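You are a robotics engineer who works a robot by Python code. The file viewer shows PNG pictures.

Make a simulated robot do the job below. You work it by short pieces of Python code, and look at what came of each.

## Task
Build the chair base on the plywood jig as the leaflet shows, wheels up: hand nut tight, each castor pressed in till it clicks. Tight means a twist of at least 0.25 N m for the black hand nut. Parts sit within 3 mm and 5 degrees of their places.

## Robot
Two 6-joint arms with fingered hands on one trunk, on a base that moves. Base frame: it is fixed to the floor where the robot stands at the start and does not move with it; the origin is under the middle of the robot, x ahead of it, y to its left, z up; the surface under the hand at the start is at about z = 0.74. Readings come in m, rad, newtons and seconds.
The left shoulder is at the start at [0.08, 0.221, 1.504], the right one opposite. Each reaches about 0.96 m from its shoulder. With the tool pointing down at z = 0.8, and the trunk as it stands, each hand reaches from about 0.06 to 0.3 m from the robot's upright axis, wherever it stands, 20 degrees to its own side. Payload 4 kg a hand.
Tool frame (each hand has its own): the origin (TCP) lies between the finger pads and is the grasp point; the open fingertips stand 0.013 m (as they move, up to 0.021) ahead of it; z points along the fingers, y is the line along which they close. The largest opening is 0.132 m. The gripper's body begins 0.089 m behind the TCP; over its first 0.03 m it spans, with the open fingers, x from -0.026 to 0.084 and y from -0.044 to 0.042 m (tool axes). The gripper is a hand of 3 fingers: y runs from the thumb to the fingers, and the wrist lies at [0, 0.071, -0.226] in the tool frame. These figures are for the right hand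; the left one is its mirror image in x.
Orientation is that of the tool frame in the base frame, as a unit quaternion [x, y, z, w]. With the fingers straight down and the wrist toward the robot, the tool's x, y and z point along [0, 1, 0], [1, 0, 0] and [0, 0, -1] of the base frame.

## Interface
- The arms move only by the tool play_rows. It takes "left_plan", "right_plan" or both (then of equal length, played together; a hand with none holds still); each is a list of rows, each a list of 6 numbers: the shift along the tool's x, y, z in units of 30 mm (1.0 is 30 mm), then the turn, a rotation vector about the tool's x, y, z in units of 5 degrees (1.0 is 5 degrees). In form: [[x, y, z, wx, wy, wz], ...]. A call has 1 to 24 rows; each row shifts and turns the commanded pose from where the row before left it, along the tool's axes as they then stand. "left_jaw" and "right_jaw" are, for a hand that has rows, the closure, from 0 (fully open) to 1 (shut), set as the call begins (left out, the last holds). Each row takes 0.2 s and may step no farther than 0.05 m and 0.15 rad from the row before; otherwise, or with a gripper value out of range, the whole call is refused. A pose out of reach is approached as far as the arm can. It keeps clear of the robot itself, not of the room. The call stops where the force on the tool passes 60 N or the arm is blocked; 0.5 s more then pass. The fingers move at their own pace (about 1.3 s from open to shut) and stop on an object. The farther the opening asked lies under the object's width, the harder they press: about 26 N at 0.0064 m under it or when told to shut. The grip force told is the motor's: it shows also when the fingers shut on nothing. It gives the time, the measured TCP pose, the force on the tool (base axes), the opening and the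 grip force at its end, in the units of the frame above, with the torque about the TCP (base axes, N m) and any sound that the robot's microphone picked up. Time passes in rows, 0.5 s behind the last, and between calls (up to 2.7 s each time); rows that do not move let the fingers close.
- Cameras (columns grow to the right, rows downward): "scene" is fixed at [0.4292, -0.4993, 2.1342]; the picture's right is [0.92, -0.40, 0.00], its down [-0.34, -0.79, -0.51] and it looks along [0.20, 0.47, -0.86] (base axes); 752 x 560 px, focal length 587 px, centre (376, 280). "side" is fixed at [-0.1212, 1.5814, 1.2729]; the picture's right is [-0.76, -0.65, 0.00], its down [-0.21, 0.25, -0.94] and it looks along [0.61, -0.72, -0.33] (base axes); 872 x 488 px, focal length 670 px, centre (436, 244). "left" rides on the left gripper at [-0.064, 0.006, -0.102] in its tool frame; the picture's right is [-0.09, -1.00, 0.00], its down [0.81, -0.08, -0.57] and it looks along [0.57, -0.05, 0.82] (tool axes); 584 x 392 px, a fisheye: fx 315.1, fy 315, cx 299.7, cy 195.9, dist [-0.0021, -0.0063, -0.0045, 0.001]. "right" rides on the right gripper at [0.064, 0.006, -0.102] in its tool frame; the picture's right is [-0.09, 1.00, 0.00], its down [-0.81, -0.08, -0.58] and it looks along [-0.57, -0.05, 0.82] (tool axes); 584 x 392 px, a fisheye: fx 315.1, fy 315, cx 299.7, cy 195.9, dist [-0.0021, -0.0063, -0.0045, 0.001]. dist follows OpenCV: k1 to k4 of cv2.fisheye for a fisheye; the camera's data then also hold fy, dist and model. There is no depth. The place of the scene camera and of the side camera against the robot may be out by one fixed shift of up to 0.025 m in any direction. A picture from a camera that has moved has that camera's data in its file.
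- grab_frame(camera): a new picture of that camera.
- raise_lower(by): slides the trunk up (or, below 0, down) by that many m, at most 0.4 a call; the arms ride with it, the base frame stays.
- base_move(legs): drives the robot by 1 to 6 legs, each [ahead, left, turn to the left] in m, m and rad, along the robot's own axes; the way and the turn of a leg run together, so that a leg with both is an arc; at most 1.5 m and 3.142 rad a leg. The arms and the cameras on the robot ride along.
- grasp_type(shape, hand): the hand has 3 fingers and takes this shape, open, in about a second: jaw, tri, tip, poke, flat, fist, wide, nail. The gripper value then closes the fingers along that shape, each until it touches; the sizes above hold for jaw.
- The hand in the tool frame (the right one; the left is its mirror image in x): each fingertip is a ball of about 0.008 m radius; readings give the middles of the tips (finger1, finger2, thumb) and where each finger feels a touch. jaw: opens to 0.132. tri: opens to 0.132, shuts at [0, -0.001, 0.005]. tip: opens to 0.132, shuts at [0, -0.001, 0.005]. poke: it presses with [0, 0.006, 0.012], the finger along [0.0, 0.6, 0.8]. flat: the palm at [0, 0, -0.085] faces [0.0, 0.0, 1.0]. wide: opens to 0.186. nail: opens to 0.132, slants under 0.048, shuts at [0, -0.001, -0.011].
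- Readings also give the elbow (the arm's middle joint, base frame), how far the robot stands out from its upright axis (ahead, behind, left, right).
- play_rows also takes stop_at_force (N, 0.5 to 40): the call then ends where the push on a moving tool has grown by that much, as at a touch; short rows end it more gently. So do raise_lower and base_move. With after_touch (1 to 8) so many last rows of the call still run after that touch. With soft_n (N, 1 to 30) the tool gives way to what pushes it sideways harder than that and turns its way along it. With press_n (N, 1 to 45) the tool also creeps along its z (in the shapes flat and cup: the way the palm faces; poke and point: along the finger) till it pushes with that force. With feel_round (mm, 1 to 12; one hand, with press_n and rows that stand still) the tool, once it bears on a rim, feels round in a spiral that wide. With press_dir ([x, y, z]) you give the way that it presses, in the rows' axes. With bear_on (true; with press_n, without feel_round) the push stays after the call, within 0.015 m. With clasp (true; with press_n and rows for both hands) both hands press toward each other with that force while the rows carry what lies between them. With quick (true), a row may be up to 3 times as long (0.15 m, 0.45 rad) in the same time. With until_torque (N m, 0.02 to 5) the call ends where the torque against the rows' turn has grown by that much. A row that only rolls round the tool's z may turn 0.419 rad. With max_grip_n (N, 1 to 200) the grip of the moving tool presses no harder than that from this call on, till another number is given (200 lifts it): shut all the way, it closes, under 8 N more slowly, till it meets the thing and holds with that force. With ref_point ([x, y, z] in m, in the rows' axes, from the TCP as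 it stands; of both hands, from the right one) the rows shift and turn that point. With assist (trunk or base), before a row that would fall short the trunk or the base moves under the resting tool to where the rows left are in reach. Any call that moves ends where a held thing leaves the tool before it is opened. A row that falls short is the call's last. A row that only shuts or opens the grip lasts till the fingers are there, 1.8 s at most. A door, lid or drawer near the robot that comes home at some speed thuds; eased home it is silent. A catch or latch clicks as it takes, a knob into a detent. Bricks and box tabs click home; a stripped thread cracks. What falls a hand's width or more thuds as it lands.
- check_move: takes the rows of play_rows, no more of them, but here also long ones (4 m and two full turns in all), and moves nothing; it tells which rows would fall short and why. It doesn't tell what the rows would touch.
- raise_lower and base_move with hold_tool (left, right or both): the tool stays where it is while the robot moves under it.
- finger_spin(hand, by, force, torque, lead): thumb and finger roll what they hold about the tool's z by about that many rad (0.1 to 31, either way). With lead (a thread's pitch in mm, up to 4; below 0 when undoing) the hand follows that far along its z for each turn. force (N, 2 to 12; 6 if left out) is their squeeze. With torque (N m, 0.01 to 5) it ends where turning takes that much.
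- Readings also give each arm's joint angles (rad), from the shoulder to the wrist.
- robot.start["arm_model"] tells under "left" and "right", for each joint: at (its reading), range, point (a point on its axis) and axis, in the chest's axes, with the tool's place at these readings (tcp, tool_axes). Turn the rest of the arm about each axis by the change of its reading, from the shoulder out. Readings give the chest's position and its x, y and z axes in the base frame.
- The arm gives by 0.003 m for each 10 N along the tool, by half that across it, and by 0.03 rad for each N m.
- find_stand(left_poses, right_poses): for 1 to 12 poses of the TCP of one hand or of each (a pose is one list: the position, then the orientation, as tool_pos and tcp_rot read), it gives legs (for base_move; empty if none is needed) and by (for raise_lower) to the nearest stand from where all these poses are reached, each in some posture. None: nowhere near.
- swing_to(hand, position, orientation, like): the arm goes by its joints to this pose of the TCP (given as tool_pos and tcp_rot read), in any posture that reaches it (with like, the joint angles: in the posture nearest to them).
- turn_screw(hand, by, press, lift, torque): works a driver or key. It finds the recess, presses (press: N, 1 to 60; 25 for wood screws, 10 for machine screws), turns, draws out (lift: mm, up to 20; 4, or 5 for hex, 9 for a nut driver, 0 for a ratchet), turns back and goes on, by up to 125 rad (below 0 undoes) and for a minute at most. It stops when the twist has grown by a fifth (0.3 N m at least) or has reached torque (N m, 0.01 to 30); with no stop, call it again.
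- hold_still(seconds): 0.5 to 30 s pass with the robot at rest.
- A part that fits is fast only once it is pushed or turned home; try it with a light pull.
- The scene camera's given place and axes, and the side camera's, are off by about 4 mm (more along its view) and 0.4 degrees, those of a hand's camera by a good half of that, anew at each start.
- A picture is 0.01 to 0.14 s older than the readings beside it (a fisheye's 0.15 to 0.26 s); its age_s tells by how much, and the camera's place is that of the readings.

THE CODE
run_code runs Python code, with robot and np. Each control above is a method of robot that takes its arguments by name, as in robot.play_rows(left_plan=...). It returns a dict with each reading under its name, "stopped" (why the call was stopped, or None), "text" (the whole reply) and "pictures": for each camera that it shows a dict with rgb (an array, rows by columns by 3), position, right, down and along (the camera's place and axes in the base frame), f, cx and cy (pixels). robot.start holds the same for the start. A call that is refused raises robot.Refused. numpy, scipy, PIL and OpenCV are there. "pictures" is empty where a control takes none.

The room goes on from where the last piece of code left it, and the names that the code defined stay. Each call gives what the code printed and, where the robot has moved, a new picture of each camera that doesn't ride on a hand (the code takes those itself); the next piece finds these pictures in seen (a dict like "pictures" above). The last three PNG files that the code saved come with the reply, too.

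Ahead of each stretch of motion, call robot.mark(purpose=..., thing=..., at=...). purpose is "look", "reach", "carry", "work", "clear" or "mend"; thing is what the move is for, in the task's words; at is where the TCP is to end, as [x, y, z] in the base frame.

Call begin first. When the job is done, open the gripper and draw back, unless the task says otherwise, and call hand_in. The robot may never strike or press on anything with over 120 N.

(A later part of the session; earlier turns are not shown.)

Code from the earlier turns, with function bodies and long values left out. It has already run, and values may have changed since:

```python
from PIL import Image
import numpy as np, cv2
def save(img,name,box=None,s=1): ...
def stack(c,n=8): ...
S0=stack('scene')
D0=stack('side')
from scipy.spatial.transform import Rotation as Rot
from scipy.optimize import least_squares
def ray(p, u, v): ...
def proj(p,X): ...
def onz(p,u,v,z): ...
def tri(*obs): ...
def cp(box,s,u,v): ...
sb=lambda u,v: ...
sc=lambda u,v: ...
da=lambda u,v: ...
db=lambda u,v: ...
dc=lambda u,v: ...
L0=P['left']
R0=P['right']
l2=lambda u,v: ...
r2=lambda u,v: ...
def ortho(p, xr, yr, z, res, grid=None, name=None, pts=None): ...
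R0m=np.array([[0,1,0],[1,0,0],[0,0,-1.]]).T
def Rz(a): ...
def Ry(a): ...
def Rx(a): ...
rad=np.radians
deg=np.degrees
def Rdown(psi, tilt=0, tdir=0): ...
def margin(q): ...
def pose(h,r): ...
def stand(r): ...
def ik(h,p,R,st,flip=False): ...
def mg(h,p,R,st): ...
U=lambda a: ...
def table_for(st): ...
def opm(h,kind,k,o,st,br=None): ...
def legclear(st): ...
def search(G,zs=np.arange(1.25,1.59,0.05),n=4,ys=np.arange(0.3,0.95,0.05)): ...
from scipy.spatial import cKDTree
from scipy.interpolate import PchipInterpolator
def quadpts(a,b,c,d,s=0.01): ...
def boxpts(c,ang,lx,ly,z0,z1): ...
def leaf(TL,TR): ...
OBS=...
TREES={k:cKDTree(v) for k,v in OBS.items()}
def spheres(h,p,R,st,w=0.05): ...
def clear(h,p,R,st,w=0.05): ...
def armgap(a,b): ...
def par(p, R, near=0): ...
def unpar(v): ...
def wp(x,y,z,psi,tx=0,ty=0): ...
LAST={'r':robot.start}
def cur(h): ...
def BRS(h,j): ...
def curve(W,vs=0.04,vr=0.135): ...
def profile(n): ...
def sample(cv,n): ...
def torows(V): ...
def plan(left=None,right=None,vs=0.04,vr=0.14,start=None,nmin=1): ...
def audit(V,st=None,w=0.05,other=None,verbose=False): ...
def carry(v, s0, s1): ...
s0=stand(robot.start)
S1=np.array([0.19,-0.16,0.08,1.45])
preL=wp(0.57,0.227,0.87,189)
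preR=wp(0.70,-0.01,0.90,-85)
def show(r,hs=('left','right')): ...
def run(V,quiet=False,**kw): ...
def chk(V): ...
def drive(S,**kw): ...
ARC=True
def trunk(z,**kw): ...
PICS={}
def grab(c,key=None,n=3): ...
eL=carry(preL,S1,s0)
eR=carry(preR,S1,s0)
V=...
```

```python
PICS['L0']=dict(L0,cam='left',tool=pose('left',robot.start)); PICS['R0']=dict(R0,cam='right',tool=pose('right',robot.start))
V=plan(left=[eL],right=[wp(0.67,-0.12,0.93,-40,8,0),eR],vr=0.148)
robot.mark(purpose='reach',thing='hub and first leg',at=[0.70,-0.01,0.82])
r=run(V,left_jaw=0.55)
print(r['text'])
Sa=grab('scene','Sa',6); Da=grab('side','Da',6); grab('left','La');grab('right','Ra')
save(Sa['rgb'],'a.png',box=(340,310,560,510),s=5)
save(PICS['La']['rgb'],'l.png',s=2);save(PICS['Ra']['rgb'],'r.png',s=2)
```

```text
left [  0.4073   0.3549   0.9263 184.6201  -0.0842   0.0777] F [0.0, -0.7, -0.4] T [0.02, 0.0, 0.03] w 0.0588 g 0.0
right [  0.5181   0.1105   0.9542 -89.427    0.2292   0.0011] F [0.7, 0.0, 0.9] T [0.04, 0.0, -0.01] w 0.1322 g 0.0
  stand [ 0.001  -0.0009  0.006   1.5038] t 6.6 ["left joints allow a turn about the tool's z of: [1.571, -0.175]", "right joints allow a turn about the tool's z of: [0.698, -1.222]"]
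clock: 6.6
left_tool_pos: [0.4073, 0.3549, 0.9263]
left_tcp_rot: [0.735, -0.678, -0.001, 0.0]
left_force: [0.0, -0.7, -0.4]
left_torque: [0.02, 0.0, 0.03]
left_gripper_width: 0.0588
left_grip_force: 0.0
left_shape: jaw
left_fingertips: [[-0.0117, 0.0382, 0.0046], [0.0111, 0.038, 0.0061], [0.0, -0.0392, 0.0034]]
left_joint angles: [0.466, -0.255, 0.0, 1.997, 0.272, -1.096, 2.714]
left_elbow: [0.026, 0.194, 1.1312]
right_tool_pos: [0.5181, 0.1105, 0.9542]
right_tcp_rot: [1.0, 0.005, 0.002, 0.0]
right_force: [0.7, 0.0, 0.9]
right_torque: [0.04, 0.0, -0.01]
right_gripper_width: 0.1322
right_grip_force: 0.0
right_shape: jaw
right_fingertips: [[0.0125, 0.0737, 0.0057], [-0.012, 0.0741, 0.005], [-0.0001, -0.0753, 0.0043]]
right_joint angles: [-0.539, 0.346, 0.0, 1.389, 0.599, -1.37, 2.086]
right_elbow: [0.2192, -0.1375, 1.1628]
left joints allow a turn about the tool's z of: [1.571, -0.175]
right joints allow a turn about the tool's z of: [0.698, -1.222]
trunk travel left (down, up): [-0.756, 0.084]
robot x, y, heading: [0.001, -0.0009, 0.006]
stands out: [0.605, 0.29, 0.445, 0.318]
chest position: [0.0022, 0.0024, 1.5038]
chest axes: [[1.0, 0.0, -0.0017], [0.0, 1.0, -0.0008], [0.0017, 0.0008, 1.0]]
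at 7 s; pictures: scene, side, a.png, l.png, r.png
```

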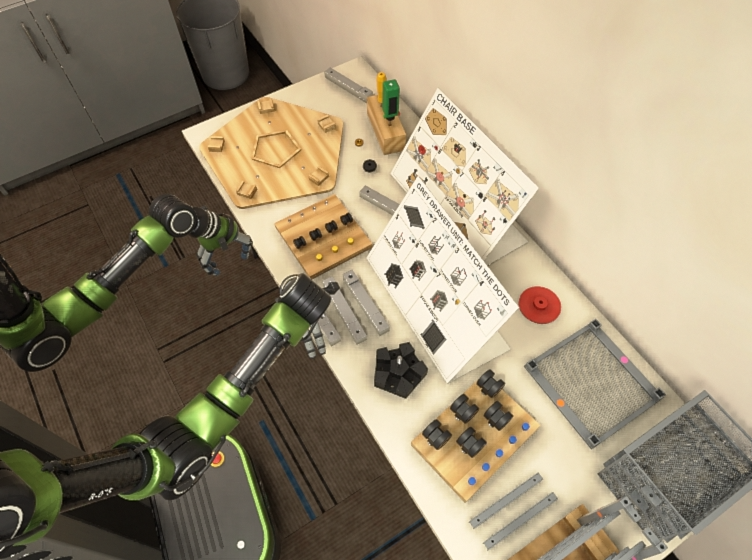

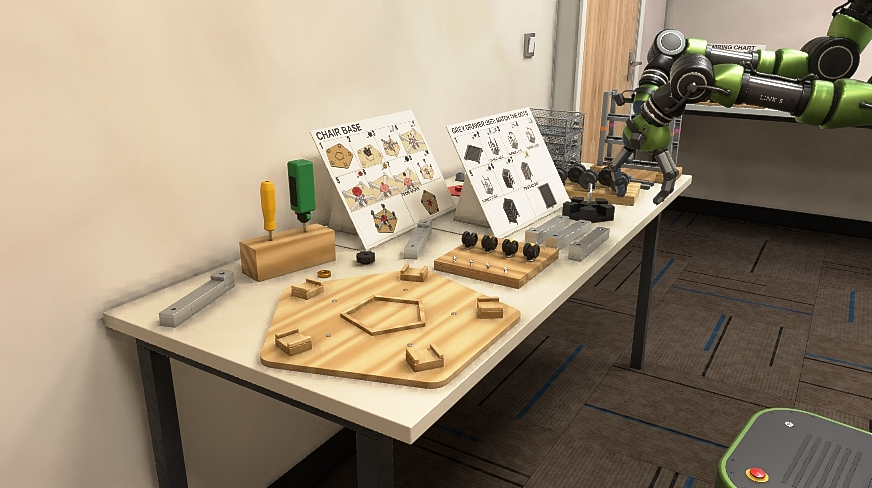

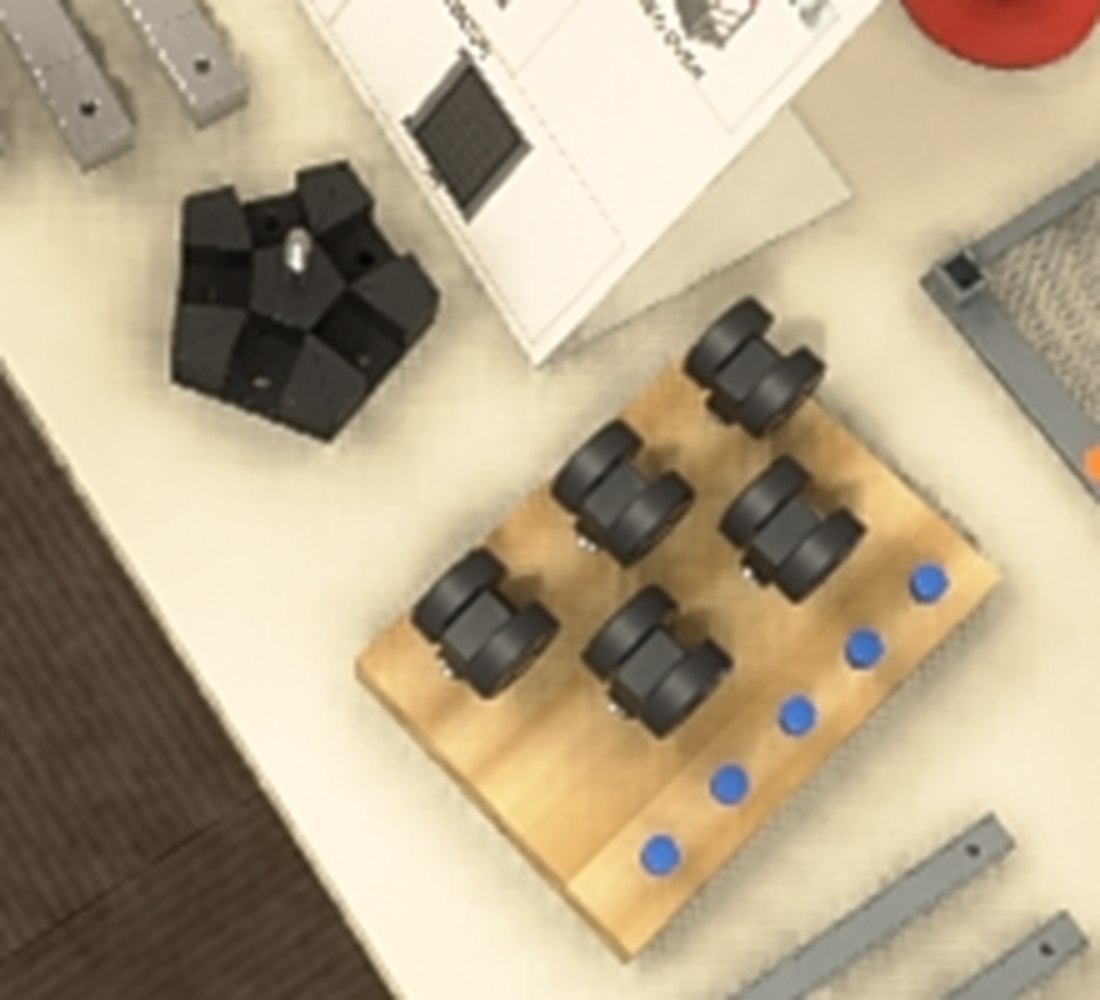

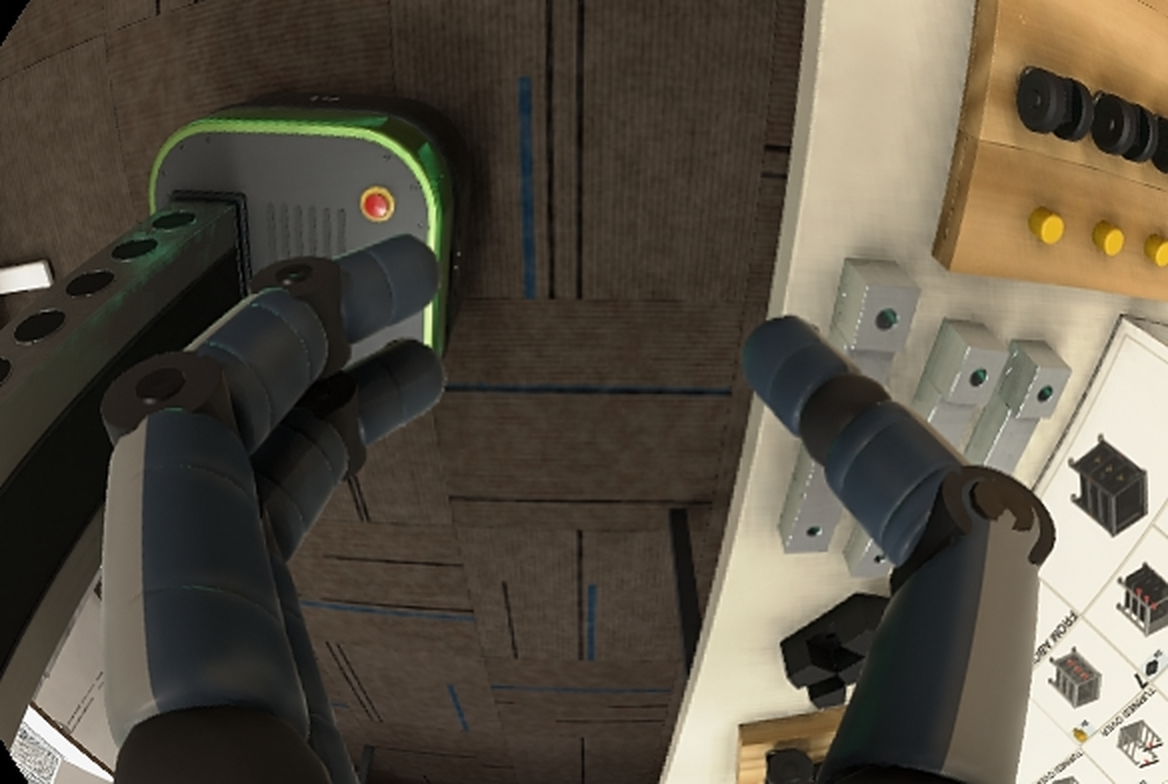

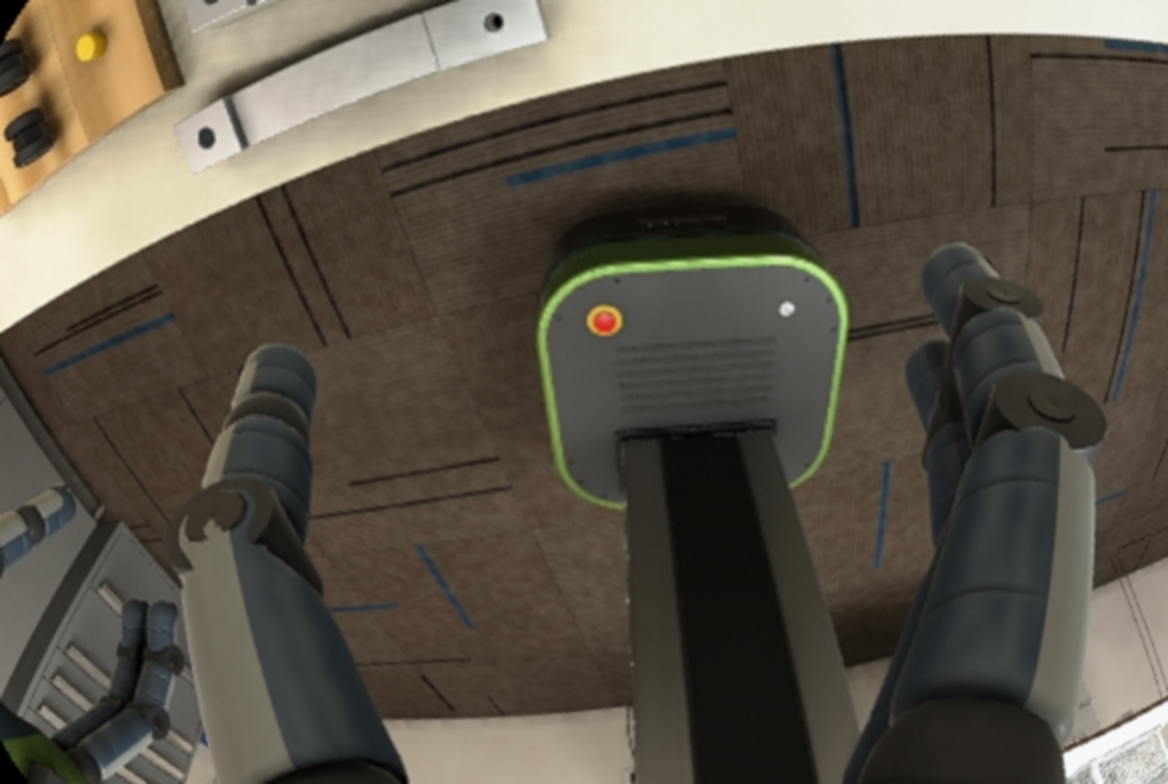

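```python
def stand(r):
    ax=np.array(r['chest axes']); c=np.array(r['chest position'],float)
    return np.array([c[0]-0.004*ax[0][0],c[1]-0.004*ax[0][1],np.arctan2(ax[0][1],ax[0][0]),c[2]])
print(stand(LAST['r']))
r=drive(S1); print(r['robot x, y, heading'])
grab('left','Lb');grab('right','Rb')
r=trunk(1.45)
grab('left','Lc');grab('right','Rc')
save(PICS['Lc']['rgb'],'l.png',s=2);save(PICS['Rc']['rgb'],'r.png',s=2)
```

```text
[-0.0018  0.0024  0.      1.5038]
left [  0.5746   0.2286   0.9257 189.2447   0.      -0.    ] F [0.0, 0.5, 0.0] T [0.0, 0.02, -0.02] w 0.0588 g 0.0
right [  0.7029  -0.0085   0.9545 -84.8417   0.2341  -0.1042] F [-0.1, 0.1, 0.4] T [0.01, 0.02, 0.01] w 0.1322 g 0.0
  stand [ 0.1947 -0.1579  0.08    1.5042] t 9.3 []
[0.198, -0.1569, 0.078]
left [  0.5757   0.2279   0.8722 189.2447   0.0742   0.0873] F [-0.2, 0.9, 0.0] T [0.01, 0.0, -0.02] w 0.0588 g 0.1
right [  0.703   -0.01     0.9013 -84.8417   0.3434   0.0155] F [-0.5, 1.0, -0.2] T [0.02, 0.01, -0.03] w 0.1322 g 0.1
  stand [ 0.1967 -0.1585  0.0799  1.4499] t 10.5 []
at 10 s; pictures: scene, side, l.png, r.png
```

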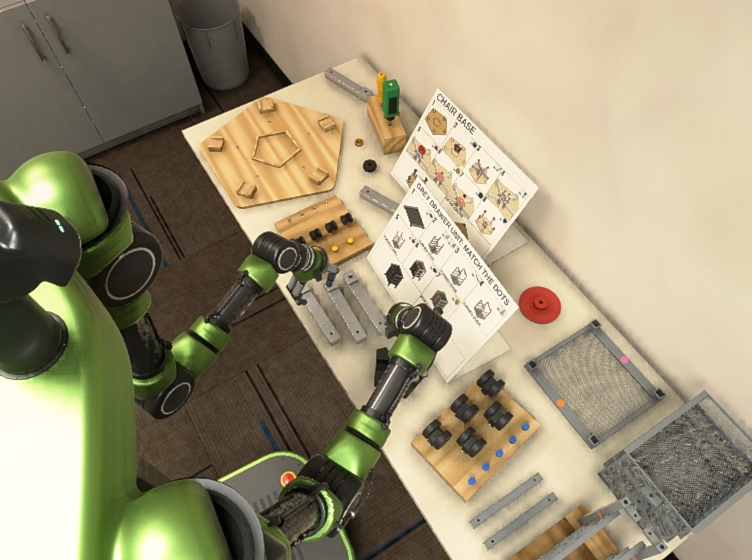

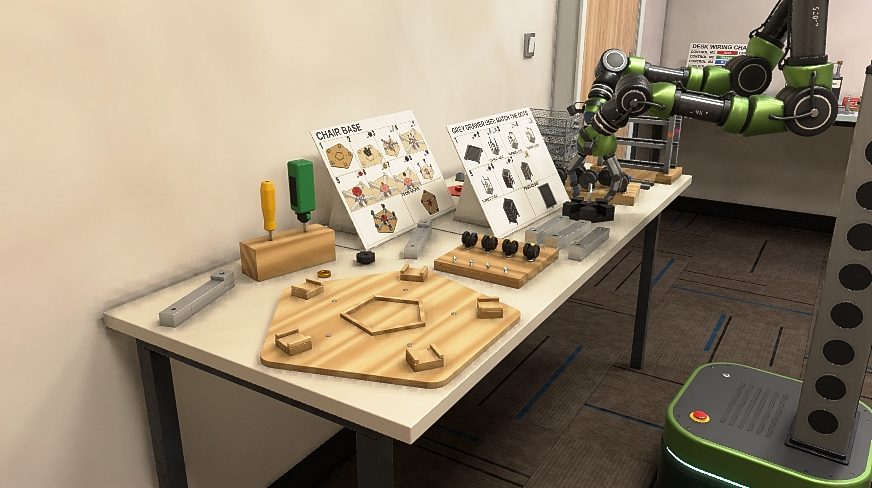

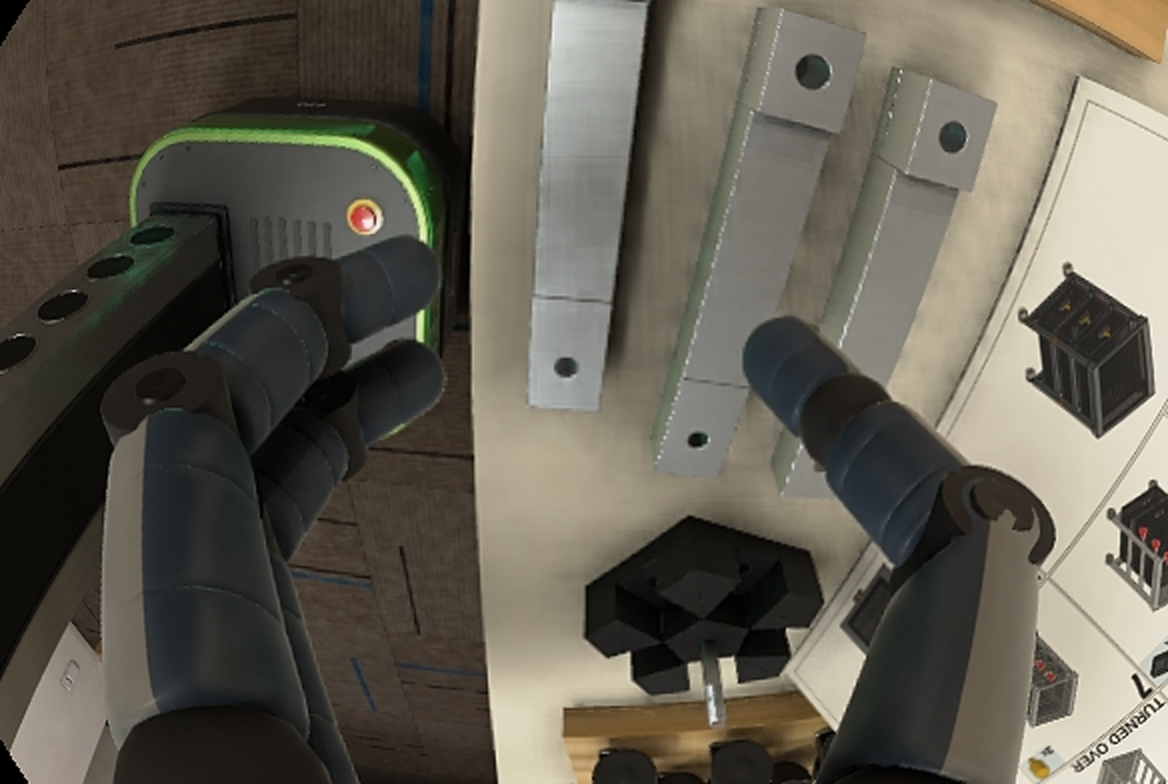

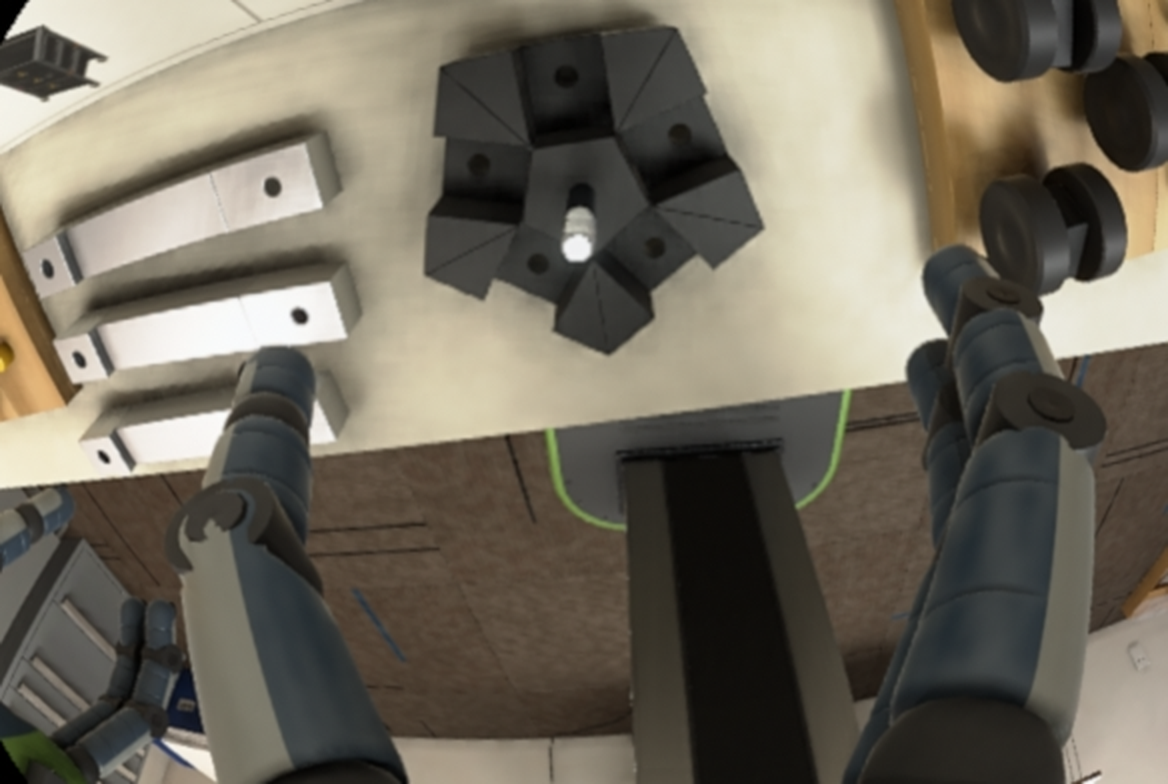

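```python
PICS['S0']=dict(S0,cam='scene'); PICS['D0']=dict(D0,cam='side')
def gray(p): return p['rgb'].astype(np.float32).mean(2)
def blob(p,u,v,r,sign=-1,chan=None,it=3):
    # centre of a dark (sign -1) or bright round spot of about radius r px, by edge points and an ellipse fit
    g=gray(p) if chan is None else chan(p['rgb'].astype(np.float32))
    from scipy.ndimage import map_coordinates as mc
    for k in range(it):
        th=np.linspace(0,2*np.pi,48,endpoint=False); rr=np.arange(0.35*r,1.7*r+0.6,0.1)
        xs=u+np.cos(th)[:,None]*rr; ys=v+np.sin(th)[:,None]*rr
        pr=mc(g,[ys-0.5,xs-0.5],order=3,mode='nearest'); d=-sign*np.gradient(pr,axis=1)
        d=cv2.GaussianBlur(d.astype(np.float32),(0,0),sigmaX=3,sigmaY=0.01)
        i=d.argmax(1); E=np.c_[u+np.cos(th)*rr[i],v+np.sin(th)*rr[i]]
        def res(x):
            q=(E-x[:2])@np.array([[x[2],x[4]],[x[4],x[3]]]); return (np.linalg.norm(q,axis=1)-1)*r
        s=least_squares(res,[u,v,1/r,1/r,0],loss='cauchy',f_scale=0.25); u,v=s.x[:2]
    ax=1/np.linalg.eigvalsh(np.array([[s.x[2],s.x[4]],[s.x[4],s.x[3]]]))
    return u,v,ax,np.median(np.abs(s.fun))
def sheet(items,name,half=14,s=5,cols=10):
    tiles=[]
    for p,u,v,lab in items:
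        M=np.array([[1/s,0,u-half-0.5+0.5/s],[0,1/s,v-half-0.5+0.5/s]])
        t=cv2.warpAffine(p['rgb'],M,(2*half*s,2*half*s),flags=cv2.INTER_CUBIC|cv2.WARP_INVERSE_MAP)
        t=(255*(t/255.)**0.7).astype(np.uint8)
        cv2.drawMarker(t,(half*s,half*s),(255,0,0),cv2.MARKER_CROSS,7,1); cv2.putText(t,lab,(2,11),0,0.4,(0,255,0),1); tiles.append(t)
    while len(tiles)%cols: tiles.append(np.zeros_like(tiles[0]))
    Image.fromarray(np.vstack([np.hstack(tiles[i:i+cols]) for i in range(0,len(tiles),cols)])).save(name)
Lc,Rc=PICS['Lc'],PICS['Rc']
PT={'1o':[0.5574,0.3048,0.778],'1i':[0.5816,0.1506,0.769],'2o':[0.630,0.285,0.778],'2i':[0.6442,0.1284,0.769],'3o':[0.6877,0.2831,0.778],'3i':[0.708,0.127,0.769]}
for i,(a,b) in enumerate([(566,76),(680,134),(654,247),(538,263),(479,164)]): PT['h%d'%i]=onz(Rc,a/2,b/2,0.757)
RAD={k:(0.0045 if k.endswith('o') else 0.0035) for k in PT}
items=[];CAND={}
for key in ['L0','La','Ra','Lb','Rb','Lc','Rc','Sa','D0']:
    p=PICS[key]
    for k,X in PT.items():
        u,v=proj(p,X); H,W=p['rgb'].shape[:2]
        if not(5<u<W-5 and 5<v<H-5) or (np.array(X)-p['position'])@p['along']<0: continue
        if k[0]=='h' and key not in('Rb','Rc'): continue
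        r=RAD[k]*p['f']/np.linalg.norm(X-p['position'])
        for sc_ in (1.6,1.0): u,v,ax,e=blob(p,u,v,r*sc_,it=2)
        CAND[key,k]=(u,v); items.append((p,u,v,key+' '+k))
sheet(items,'a.png')
```

```text
at 10 s; pictures: a.png
```

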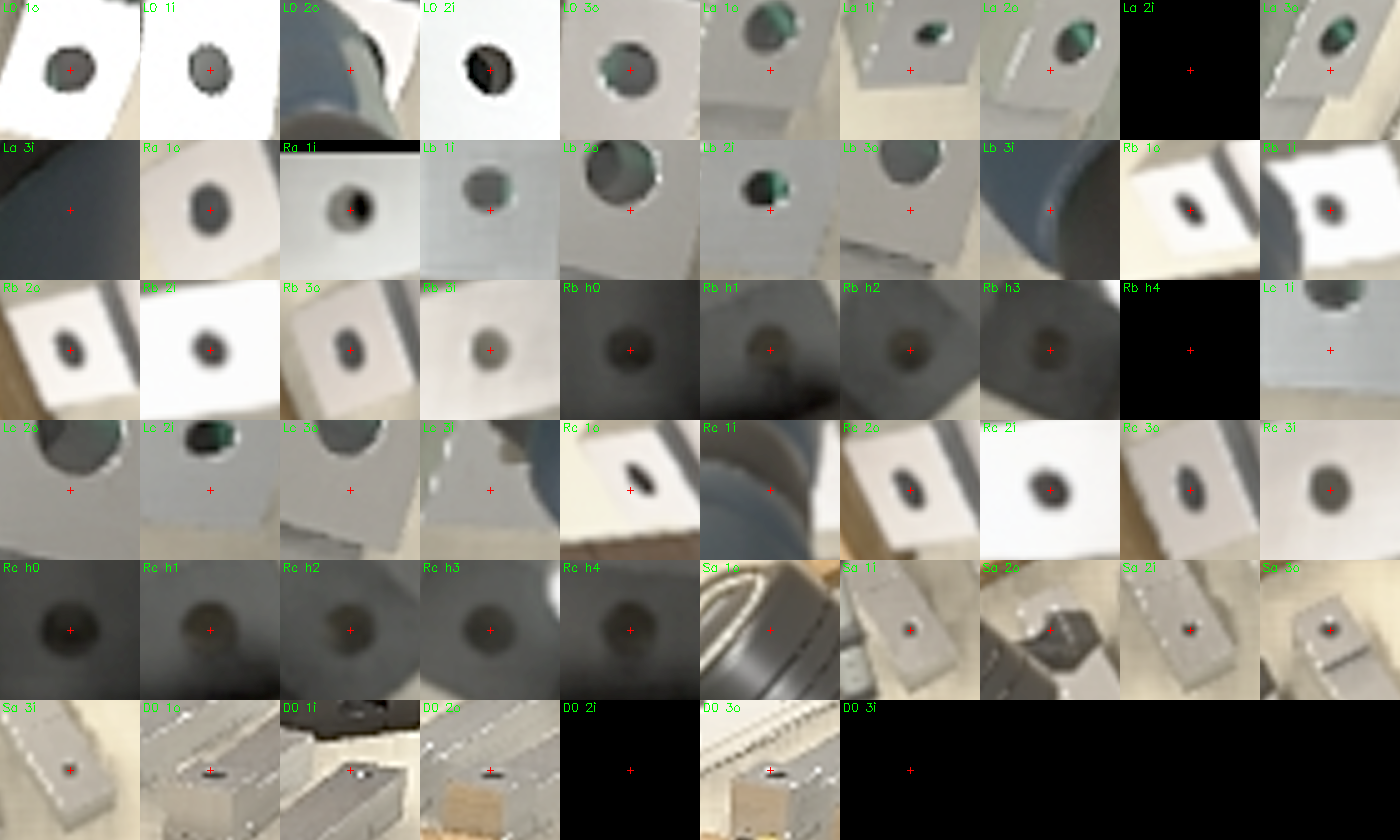

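```python
OB={}
good={'L0':'1o 1i 2i 3o','Ra':'1o 1i','Rb':'1o 1i 2o 2i 3o 3i h0 h1 h2 h3','Rc':'2o 2i 3o 3i h0 h1 h2 h3 h4','Sa':'1i 2i 3o 3i'}
for key,s in good.items():
    for k in s.split(): OB[key,k]=CAND[key,k]
def seed(key,k,u,v,r,refine=True,**kw):
    if refine:
        a=blob(PICS[key],u,v,r,**kw)
        if np.hypot(a[0]-u,a[1]-v)<max(1.5,0.4*r): u,v=a[:2]
        else: print('kept seed',key,k)
    OB[key,k]=(u,v)
def off(key,k,dx,dy): return CAND[key,k][0]+dx/5,CAND[key,k][1]+dy/5
seed('La','1o',887/2,319/2,5); seed('La','1i',814/2,531/2,3.2); seed('La','2o',978/2,378/2,4.5); seed('La','3o',1045/2,393/2,4)
seed('Lb','1i',*off('Lb','1i',-2,-21),4.8); seed('Lb','2o',*off('Lb','2o',-9,-38),7); seed('Lb','2i',*off('Lb','2i',-4,-22),4.2); seed('Lb','3o',*off('Lb','3o',0,-56),6.3)
seed('Lc','1i',566/2,367/2,6); seed('Lc','2o',813/2,71/2,9); seed('Lc','2i',698/2,439/2,5); seed('Lc','3o',953/2,137/2,7.5)
seed('Rc','1o',104/2,456/2,3,False); seed('Rb','h4',*proj(PICS['Rb'],PT['h4']),4.5)
for k,uv in {'1o':(508,743),'1i':(655,646),'2o':(357,685),'2i':(537,601),'3o':(222,652),'3i':(394,568)}.items(): OB['D0',k]=db(*uv)[1:]
seed('S0','1o',*sc(127,147)[1:],2); seed('S0','2o',*sc(240,133)[1:],2)
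for k,(a,b) in {'s0':((626,423),(425,273)),'s4':((599,575),(744,224)),'s3':((393,614),(961,330)),'s2':((304,482),(765,471)),'s1':((447,372),(398,428))}.items():
    OB['S0',k]=sb(*a)[1:]; OB['D0',k]=da(*b)[1:]; PT[k]=tri(sb(*a),da(*b))[0]
blue=lambda c:-(c[...,2]-c[...,0])
for i,(a,b) in enumerate([((660,855),(779,364)),((729,785),(858,336)),((797,716),None),((863,648),None),((927,582),(1064,259))]):
    seed('Sa','p%d'%i,340+a[0]/5,310+a[1]/5,3.6,chan=blue); PT['p%d'%i]=onz(Sa,*OB['Sa','p%d'%i],0.777)
OB['Rc','stud']=(577/2,246/2); OB['Lc','stud']=(717/2,718/2); OB['Sa','stud']=(340+297/5,310+238/5); OB['D0','stud']=db(588,348)[1:]; PT['stud']=[0.6995,-0.0085,0.834]
CAL={c:np.zeros(6) for c in ('left','right','scene','side')}; DP={}
def corr(p,cal=None,dp=None):
    cal=CAL[p['cam']] if cal is None else cal
    A=np.array([p['right'],p['down'],p['along']],float).T; u_,_,vt=np.linalg.svd(A); A=u_@vt
    pos=np.array(p['position'])+A@cal[:3]; A=A@Rot.from_rotvec(cal[3:]).as_matrix()
    if dp is not None:
        c=p['tool'][0]; Q=Rot.from_rotvec(dp[3:]).as_matrix(); pos=c+Q@(pos-c)+dp[:3]; A=Q@A
    o=dict(p); o.update(position=pos,right=A[:,0],down=A[:,1],along=A[:,2]); return o
def C(key): return corr(PICS[key],dp=DP.get(key))
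def BA(extra=None,sp=0.0005,sr=0.0015,verbose=True):
    ks=sorted({k for _,k in OB if sum(1 for a,b in OB if b==k)>=2}); ob=[(a,b) for a,b in OB if b in ks]
    hp=sorted({a for a,b in ob if PICS[a]['cam'] in('left','right')}); cams=list(CAL)
    x0=np.r_[np.concatenate([CAL[c] for c in cams]),np.zeros(3),np.concatenate([DP.get(a,np.zeros(6)) for a in hp]),np.concatenate([PT[k] for k in ks])]
    by={}
    for a,b in ob: by.setdefault(a,[]).append(b)
    def un(x):
        cal={c:x[6*i:6*i+6] for i,c in enumerate(cams)}; o=27
        return cal,x[24:27],{a:x[o+6*i:o+6*i+6] for i,a in enumerate(hp)},{k:x[o+6*len(hp)+3*i:o+6*len(hp)+3*i+3] for i,k in enumerate(ks)}
    def res(x):
        cal,sh,dp,pt=un(x); R=[]
        for a,bs in by.items():
            p=corr(PICS[a],cal[PICS[a]['cam']],dp.get(a)); e=(proj(p,np.array([pt[b] for b in bs]))-np.array([OB[a,b] for b in bs])).ravel()/0.3
            R.append(np.sign(e)*np.sqrt(2*2.5**2*(np.sqrt(1+(e/2.5)**2)-1)))
        for c in ('left','right'): R+=[cal[c][:3]/0.002,cal[c][3:]/0.004]
        for c,k in (('scene','S0'),('side','D0')):
            A=np.array([PICS[k][n] for n in('right','down','along')]); R+=[(cal[c][:3]-A@sh)/[0.004,0.004,0.007],cal[c][3:]/0.006]
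        R.append(sh/0.012)
        for a in hp: R+=[dp[a][:3]/sp,dp[a][3:]/sr]
        if extra: R.append(extra(pt))
        return np.concatenate(R)
    s=least_squares(res,x0,x_scale=1e-3,method='lm'); cal,sh,dp,pt=un(s.x); CAL.update(cal); DP.update(dp); PT.update(pt)
    sd=np.sqrt(np.diag(np.linalg.inv(s.jac.T@s.jac))); scal,_,_,spt=un(sd)
    if verbose:
        print('chi2',2*s.cost,'dof',len(s.fun)-len(s.x),'shift',sh*1e3)
        for c in cams: print(c,(cal[c][:3]*1e3).round(1),deg(cal[c][3:]).round(2),'+-',(scal[c][:3]*1e3).round(1),deg(scal[c][3:]).round(2))
        for a,b in ob:
            e=proj(C(a),PT[b])-OB[a,b]
            if np.hypot(*e)>0.8: print('  res',a,b,e.round(1))
    return spt
spt=BA()
for k in spt: print(k,PT[k],(spt[k]*1e3).round(1))
print({k:(v[:3]*1e3).round(1) for k,v in DP.items()})
```

```text
chi2 65.1424473279696 dof 79 shift [-0.8859  6.5355 -3.6231]
left [0.3 0.8 1.1] [-0.04 -0.1   0.19] +- [0.8 1.  1.3] [0.13 0.14 0.12]
right [-2.9 -0.3 -1.3] [-0.06 -0.18 -0.13] +- [1.  1.3 1.2] [0.15 0.15 0.12]
scene [-4.1 -2.5 12.9] [ 0.02 -0.08  0.13] +- [5.5 4.8 5.3] [0.18 0.21 0.17]
side [-3.6  3.5 -4.9] [-0.04 -0.1   0.13] +- [4.  4.6 5.8] [0.17 0.15 0.22]
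1i [0.5805 0.1562 0.7658] [0.5 0.5 1.6]
1o [0.5565 0.3114 0.774 ] [0.6 0.5 1.6]
2i [0.6436 0.134  0.7658] [0.6 0.5 1.6]
2o [0.6292 0.2902 0.7742] [0.5 0.4 1.6]
3i [0.7065 0.1333 0.7657] [0.6 0.6 1.7]
3o [0.6869 0.2891 0.7742] [0.6 0.4 1.6]
h0 [0.7373 0.0093 0.7211] [ 2.6  1.4 25.3]
h1 [ 0.7125 -0.0398  0.7306] [ 2.6  1.7 13.1]
h2 [ 0.664  -0.0293  0.7446] [2.9 1.  7.8]
h3 [0.6559 0.0225 0.7437] [2.8 1.  7.2]
h4 [0.7152 0.0366 0.7928] [1.7 1.4 7.1]
s0 [0.7681 0.8434 0.7579] [2.  2.  2.6]
s1 [0.6686 0.9433 0.7579] [2.  2.1 2.7]
s2 [0.5427 0.8799 0.7579] [1.7 1.9 2.5]
s3 [0.5644 0.7414 0.7572] [1.4 1.6 2.2]
s4 [0.7035 0.7188 0.7569] [1.5 1.6 2.3]
stud [0.6982 0.0016 0.8291] [0.7 0.7 1.6]
{'L0': array([-0. , -0.1, -0.2]), 'La': array([-0.2, -0.3, -0.1]), 'Lb': array([ 1. ,  0.5, -0.4]), 'Lc': array([-0.8, -0.3,  0.6]), 'Ra': array([-0.4,  0.4,  0.2]), 'Rb': array([ 0.4, -0.8, -0.1]), 'Rc': array([ 0.1,  0.6, -0. ])}
at 10 s; pictures: none, as the robot has not moved
```

```python
from scipy.ndimage import map_coordinates as mc
del OB['Rb','h4']
def seg(a,b,n=10,t0=0.1,t1=0.9):
    a,b=np.array(a,float),np.array(b,float); t=np.linspace(t0,t1,n)[:,None]; d=(b-a)/np.linalg.norm(b-a)
    return np.c_[a+(b-a)*t,np.tile(d,(n,1))]
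def circ(c,r,n=24,a0=0,a1=360,R=np.eye(3)):
    th=rad(np.linspace(a0,a1,n,endpoint=(a1-a0)%360!=0)); e=np.c_[np.cos(th),np.sin(th),0*th]; d=np.c_[-np.sin(th),np.cos(th),0*th]
    return np.c_[np.array(c)+r*e@R.T,d@R.T]
def findedges(p,E,sr,thr=3,pol=0):
    uv=proj(p,E[:,:3]); t=proj(p,E[:,:3]+1e-4*E[:,3:])-uv; t/=np.linalg.norm(t,axis=1)[:,None]+1e-12; n=np.c_[t[:,1],-t[:,0]]
    s=np.arange(-sr-1,sr+1.01,0.1); im=p.get('lin'); im=p['rgb'].astype(np.float32) if im is None else im; G=0
    for c in range(im.shape[2]):
        pr=0
        for o in (-1,0,1):
            q=uv[:,None]+n[:,None]*s[None,:,None]+o*0.8*t[:,None]; pr=pr+mc(im[...,c],[q[...,1]-0.5,q[...,0]-0.5],order=1,mode='nearest')/3
        g=cv2.GaussianBlur(np.gradient(pr,0.1,axis=1).astype(np.float32),(0,1),sigmaX=5)
        G=G+(g**2 if pol==0 else np.maximum(pol*g,0)**2)/im.shape[2]
    G=np.sqrt(G); Gw=G*np.exp(-0.5*(s/(1.2*sr))**2); Gw[:,:10]=0; Gw[:,-10:]=0
    lm=np.zeros_like(G,bool); lm[:,1:-1]=(G[:,1:-1]>=G[:,:-2])&(G[:,1:-1]>=G[:,2:]); Gw*=lm; i=Gw.argmax(1)
    H,W=im.shape[:2]; ok=(Gw.max(1)>0)&(G[np.arange(len(i)),i]>thr)&(uv[:,0]>2)&(uv[:,0]<W-2)&(uv[:,1]>2)&(uv[:,1]<H-2)
    if p.get('mask') is not None:
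        ok&=p['mask'][np.clip(uv[:,1].astype(int),0,H-1),np.clip(uv[:,0].astype(int),0,W-1)]==0
    return uv+n*s[i][:,None],n,ok
def fit(views,x0,sig,srs=(4,2.5,1.5,1.2),thr=3,verbose=True,fs=0.35):
    # views: [(picture, model(x)->edge samples)]
    x=np.array(x0,float); x0=x.copy(); sig=np.array(sig,float); fr=sig>0
    for sr in srs:
        M=[findedges(p,m(x),sr,thr) for p,m in views]
        def res(y):
            z=x.copy(); z[fr]=x0[fr]+y*sig[fr]; R=[]
            for (p,m),(q,n,ok) in zip(views,M):
                e=((proj(p,m(z)[:,:3])-q)*n).sum(1)[ok]/(fs*max(1,sr/1.5)); R.append(np.sign(e)*np.sqrt(np.log1p(e*e)))
            return np.concatenate(R+[y])
        s=least_squares(res,(x-x0)[fr]/sig[fr],diff_step=None,x_scale=0.1); x[fr]=x0[fr]+s.x*sig[fr]
    sd=np.zeros(len(x)); sd[fr]=np.sqrt(np.diag(np.linalg.inv(s.jac.T@s.jac)))*sig[fr]
    if verbose:
        print('fit',x.round(5).tolist(),'\n  sd',sd.round(5).tolist(),[(int(ok.sum()),len(ok),round(float(np.median(np.abs(((proj(p,m(x)[:,:3])-q)*n).sum(1)[ok]))),2) if ok.any() else None) for (p,m),(q,n,ok) in zip(views,M)])
    return x
def overlay(p,E,name=None,box=None,s=4,gamma=1,pad=25,pts=None):
    uv=proj(p,E[:,:3]) if E is not None else None; H,W=p['rgb'].shape[:2]
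    if box is None: box=(max(0,int(uv[:,0].min()-pad)),max(0,int(uv[:,1].min()-pad)),min(W,int(uv[:,0].max()+pad)),min(H,int(uv[:,1].max()+pad)))
    im=p['rgb'][box[1]:box[3],box[0]:box[2]]; im=(255*(im/255.)**gamma).astype(np.uint8); im=cv2.resize(im,None,fx=s,fy=s,interpolation=cv2.INTER_CUBIC)
    if uv is not None:
        for a,b in (uv-box[:2])*s-0.5: cv2.circle(im,(int(round(a*16)),int(round(b*16))),18,(255,0,0),-1,cv2.LINE_AA,4)
    if pts is not None:
        for a,b in (proj(p,np.array(pts))-box[:2])*s-0.5: cv2.drawMarker(im,(int(round(a)),int(round(b))),(0,255,0),cv2.MARKER_CROSS,11,1)
    if name: Image.fromarray(im).save(name)
    return im
def side_by_side(ims,name):
    H=max(i.shape[0] for i in ims); Image.fromarray(np.hstack([np.pad(i,((0,H-i.shape[0]),(0,4),(0,0))) for i in ims])).save(name)
def rpic(key,g=0.6):
    p=C(key); p['lin']=(255*(p['rgb']/255.)**g).astype(np.float32); return p
def hubm(x,holes=True):
    cx,cy,a,zt,ap,hw,core,rh,zf,hr=x; E=[]
    for i in range(5):
        u=np.r_[U(a+72*i),0]; v=np.r_[U(a+72*i+90),0]; c=np.array([cx,cy,zt]); e=ap*np.tan(rad(36))
        for s in (1,-1): E+=[seg(c+ap*u+s*hw*v,c+ap*u+s*e*v,6),seg(c+ap*u+s*hw*v,c+(core+0.002)*u+s*hw*v,6)]
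        E.append(seg(c+core*u-hw*v,c+core*u+hw*v,6))
        if holes: E.append(circ(np.array([cx,cy,zf])+rh*u,hr,14))
    return np.vstack(E)
cs=[(441,66),(676,27),(763,227),(609,353),(425,273)]; ss=[(184,197),(345,160),(440,292),(328,440),(171,380)]
for a,b in zip(cs,[ss[i] for i in (1,2,3,4,0)]): 
    X,e=tri((C('Rc'),a[0]/2,a[1]/2),(C('Sa'),340+b[0]/5,310+b[1]/5)); d=X[:2]-PT['stud'][:2]; print(X,e,np.hypot(*d),deg(np.arctan2(d[1],d[0])))
```

```text
[0.7496 0.0515 0.7758] [0.0001 0.0001] 0.07162867865107089 44.12761182784321
[ 0.7621 -0.0316  0.7765] [0.0001 0.0001] 0.07199336473145505 -27.44641691677748
[ 0.6821 -0.0732  0.7616] [0.0009 0.0009] 0.07655779194076498 -102.10305772477477
[ 0.6233 -0.0126  0.7638] [0.0041 0.0041] 0.07622282681728137 -169.23966658618207
[0.6671 0.0655 0.7758] [0.0004 0.0004] 0.07108812677733882 115.96506500808104
at 10 s; pictures: none, as the robot has not moved
```

```python
x0=[0.6982,0.0016,8.3,0.775,0.058,0.0155,0.0215,0.04,0.752,0.0042]
views=[(rpic('Rc'),hubm),(rpic('Rb'),hubm),(rpic('Sa'),lambda x:hubm(x,False)),(rpic('Lc'),lambda x:hubm(x,False))]
xh=fit(views,x0,[0.002,0.002,2,0.004,0.002,0.002,0.003,0.003,0.006,0.001],thr=1.5)
side_by_side([overlay(C('Rc'),hubm(xh),gamma=0.5,s=4),overlay(C('Lc'),hubm(xh,False),gamma=0.5,s=4)],'a.png')
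side_by_side([overlay(C('Rb'),hubm(xh),gamma=0.5,s=4),overlay(C('D0'),hubm(xh,False),gamma=0.5,s=7)],'b.png')
```

```text
fit [0.69858, 0.00141, 8.29549, 0.77915, 0.05759, 0.01553, 0.02062, 0.04272, 0.75575, 0.00446] 
  sd [4e-05, 3e-05, 0.03518, 6e-05, 4e-05, 4e-05, 6e-05, 6e-05, 0.00026, 4e-05] [(209, 220, 0.31), (216, 220, 0.3), (144, 150, 0.31), (149, 150, 0.21)]
at 10 s; pictures: a.png, b.png
```

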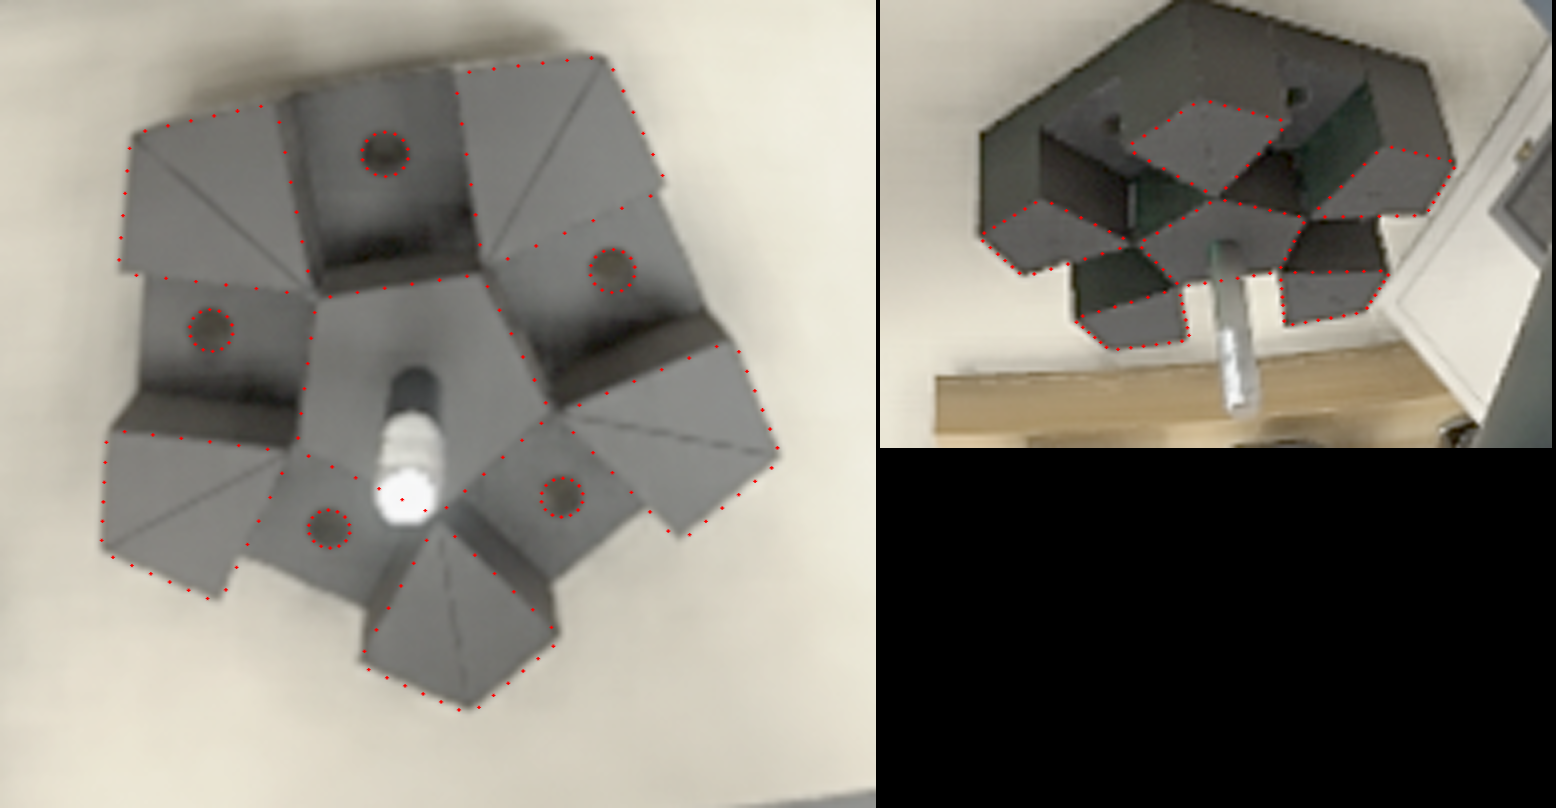

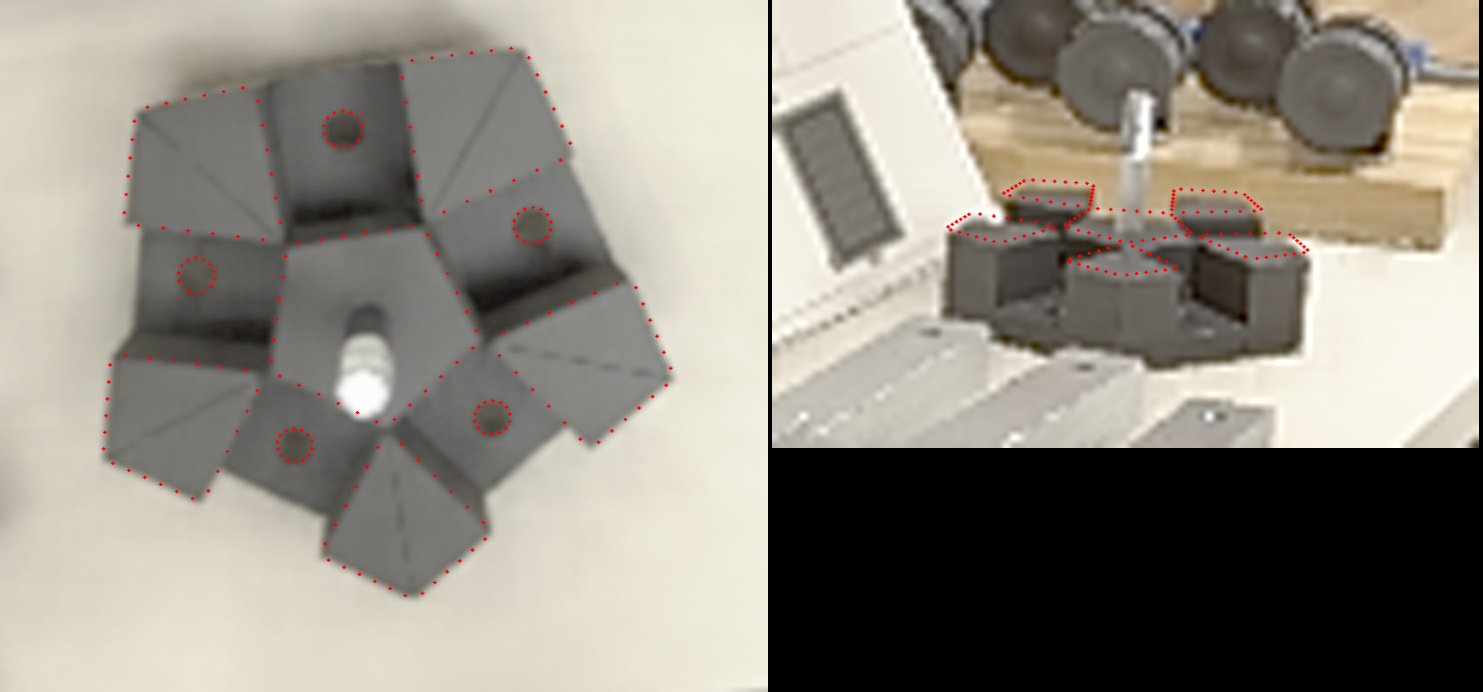

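```python
# leg frame: origin at the pin hole on the top face, x toward the castor end
LG=dict(w=0.030,e0=0.0215,d=0.157,e1=0.015,b=0.030,st=0.008,h=0.022,ri=0.0045,ro=0.0055)
def legedges(g=None,parts='all'):
    g=g or LG; w=g['w']/2; x0=-g['e0']; x2=g['d']+g['e1']; x1=x2-g['b']; s=g['st']; E=[]
    E+=[circ([0,0,0],g['ri'],16),circ([g['d'],0,s],g['ro'],16),seg([x0,-w,0],[x0,w,0],8),seg([x2,-w,s],[x2,w,s],8),seg([x1,-w,s],[x1,w,s],8)]
    for k in (1,-1): E+=[seg([x0,k*w,0],[x1,k*w,0],30,0.02,0.95),seg([x1,k*w,s],[x2,k*w,s],7)]
    return np.vstack(E)
def place(E,p,R): return np.c_[E[:,:3]@R.T+p,E[:,3:]@R.T]
def legx(x,i):
    g=dict(LG); g.update(zip(['w','e0','d','e1','b','st','ri','ro'],x[10:18]))
    return place(legedges(g),np.array([x[3*i],x[3*i+1],x[9]]),Rz(rad(x[3*i+2])))
x0=[]
for k in '123':
    d=PT[k+'o']-PT[k+'i']; x0+=[*PT[k+'i'][:2],deg(np.arctan2(d[1],d[0]))]
x0+=[0.7658]+[LG[k] for k in ['w','e0','d','e1','b','st','ri','ro']]
allm=lambda x:np.vstack([legx(x,i) for i in range(3)])
views=[(rpic(k,1),allm) for k in ('L0','Lb','Lc','Ra','Rb','Rc','La')]
xl=fit(views,x0,[0.001,0.001,0.5]*3+[0.002]+[0.002]*6+[0.001]*2,srs=(3,2,1.2),thr=3)
overlay(C('Lc'),allm(xl),'a.png',s=4); overlay(C('Rc'),allm(xl),'b.png',s=5)
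```

```text
fit [0.58067, 0.1562, 98.81201, 0.64366, 0.13393, 95.2767, 0.70677, 0.1334, 97.26575, 0.76587, 0.02952, 0.02109, 0.15702, 0.01753, 0.03543, 0.0082, 0.00431, 0.00565] 
  sd [4e-05, 5e-05, 0.02342, 4e-05, 5e-05, 0.02024, 4e-05, 6e-05, 0.02302, 4e-05, 3e-05, 7e-05, 6e-05, 7e-05, 7e-05, 6e-05, 3e-05, 3e-05] [(322, 390, 0.24), (302, 390, 0.29), (305, 390, 0.29), (134, 390, 0.22), (378, 390, 0.2), (341, 390, 0.2), (260, 390, 0.22)]
at 10 s; pictures: a.png, b.png
```

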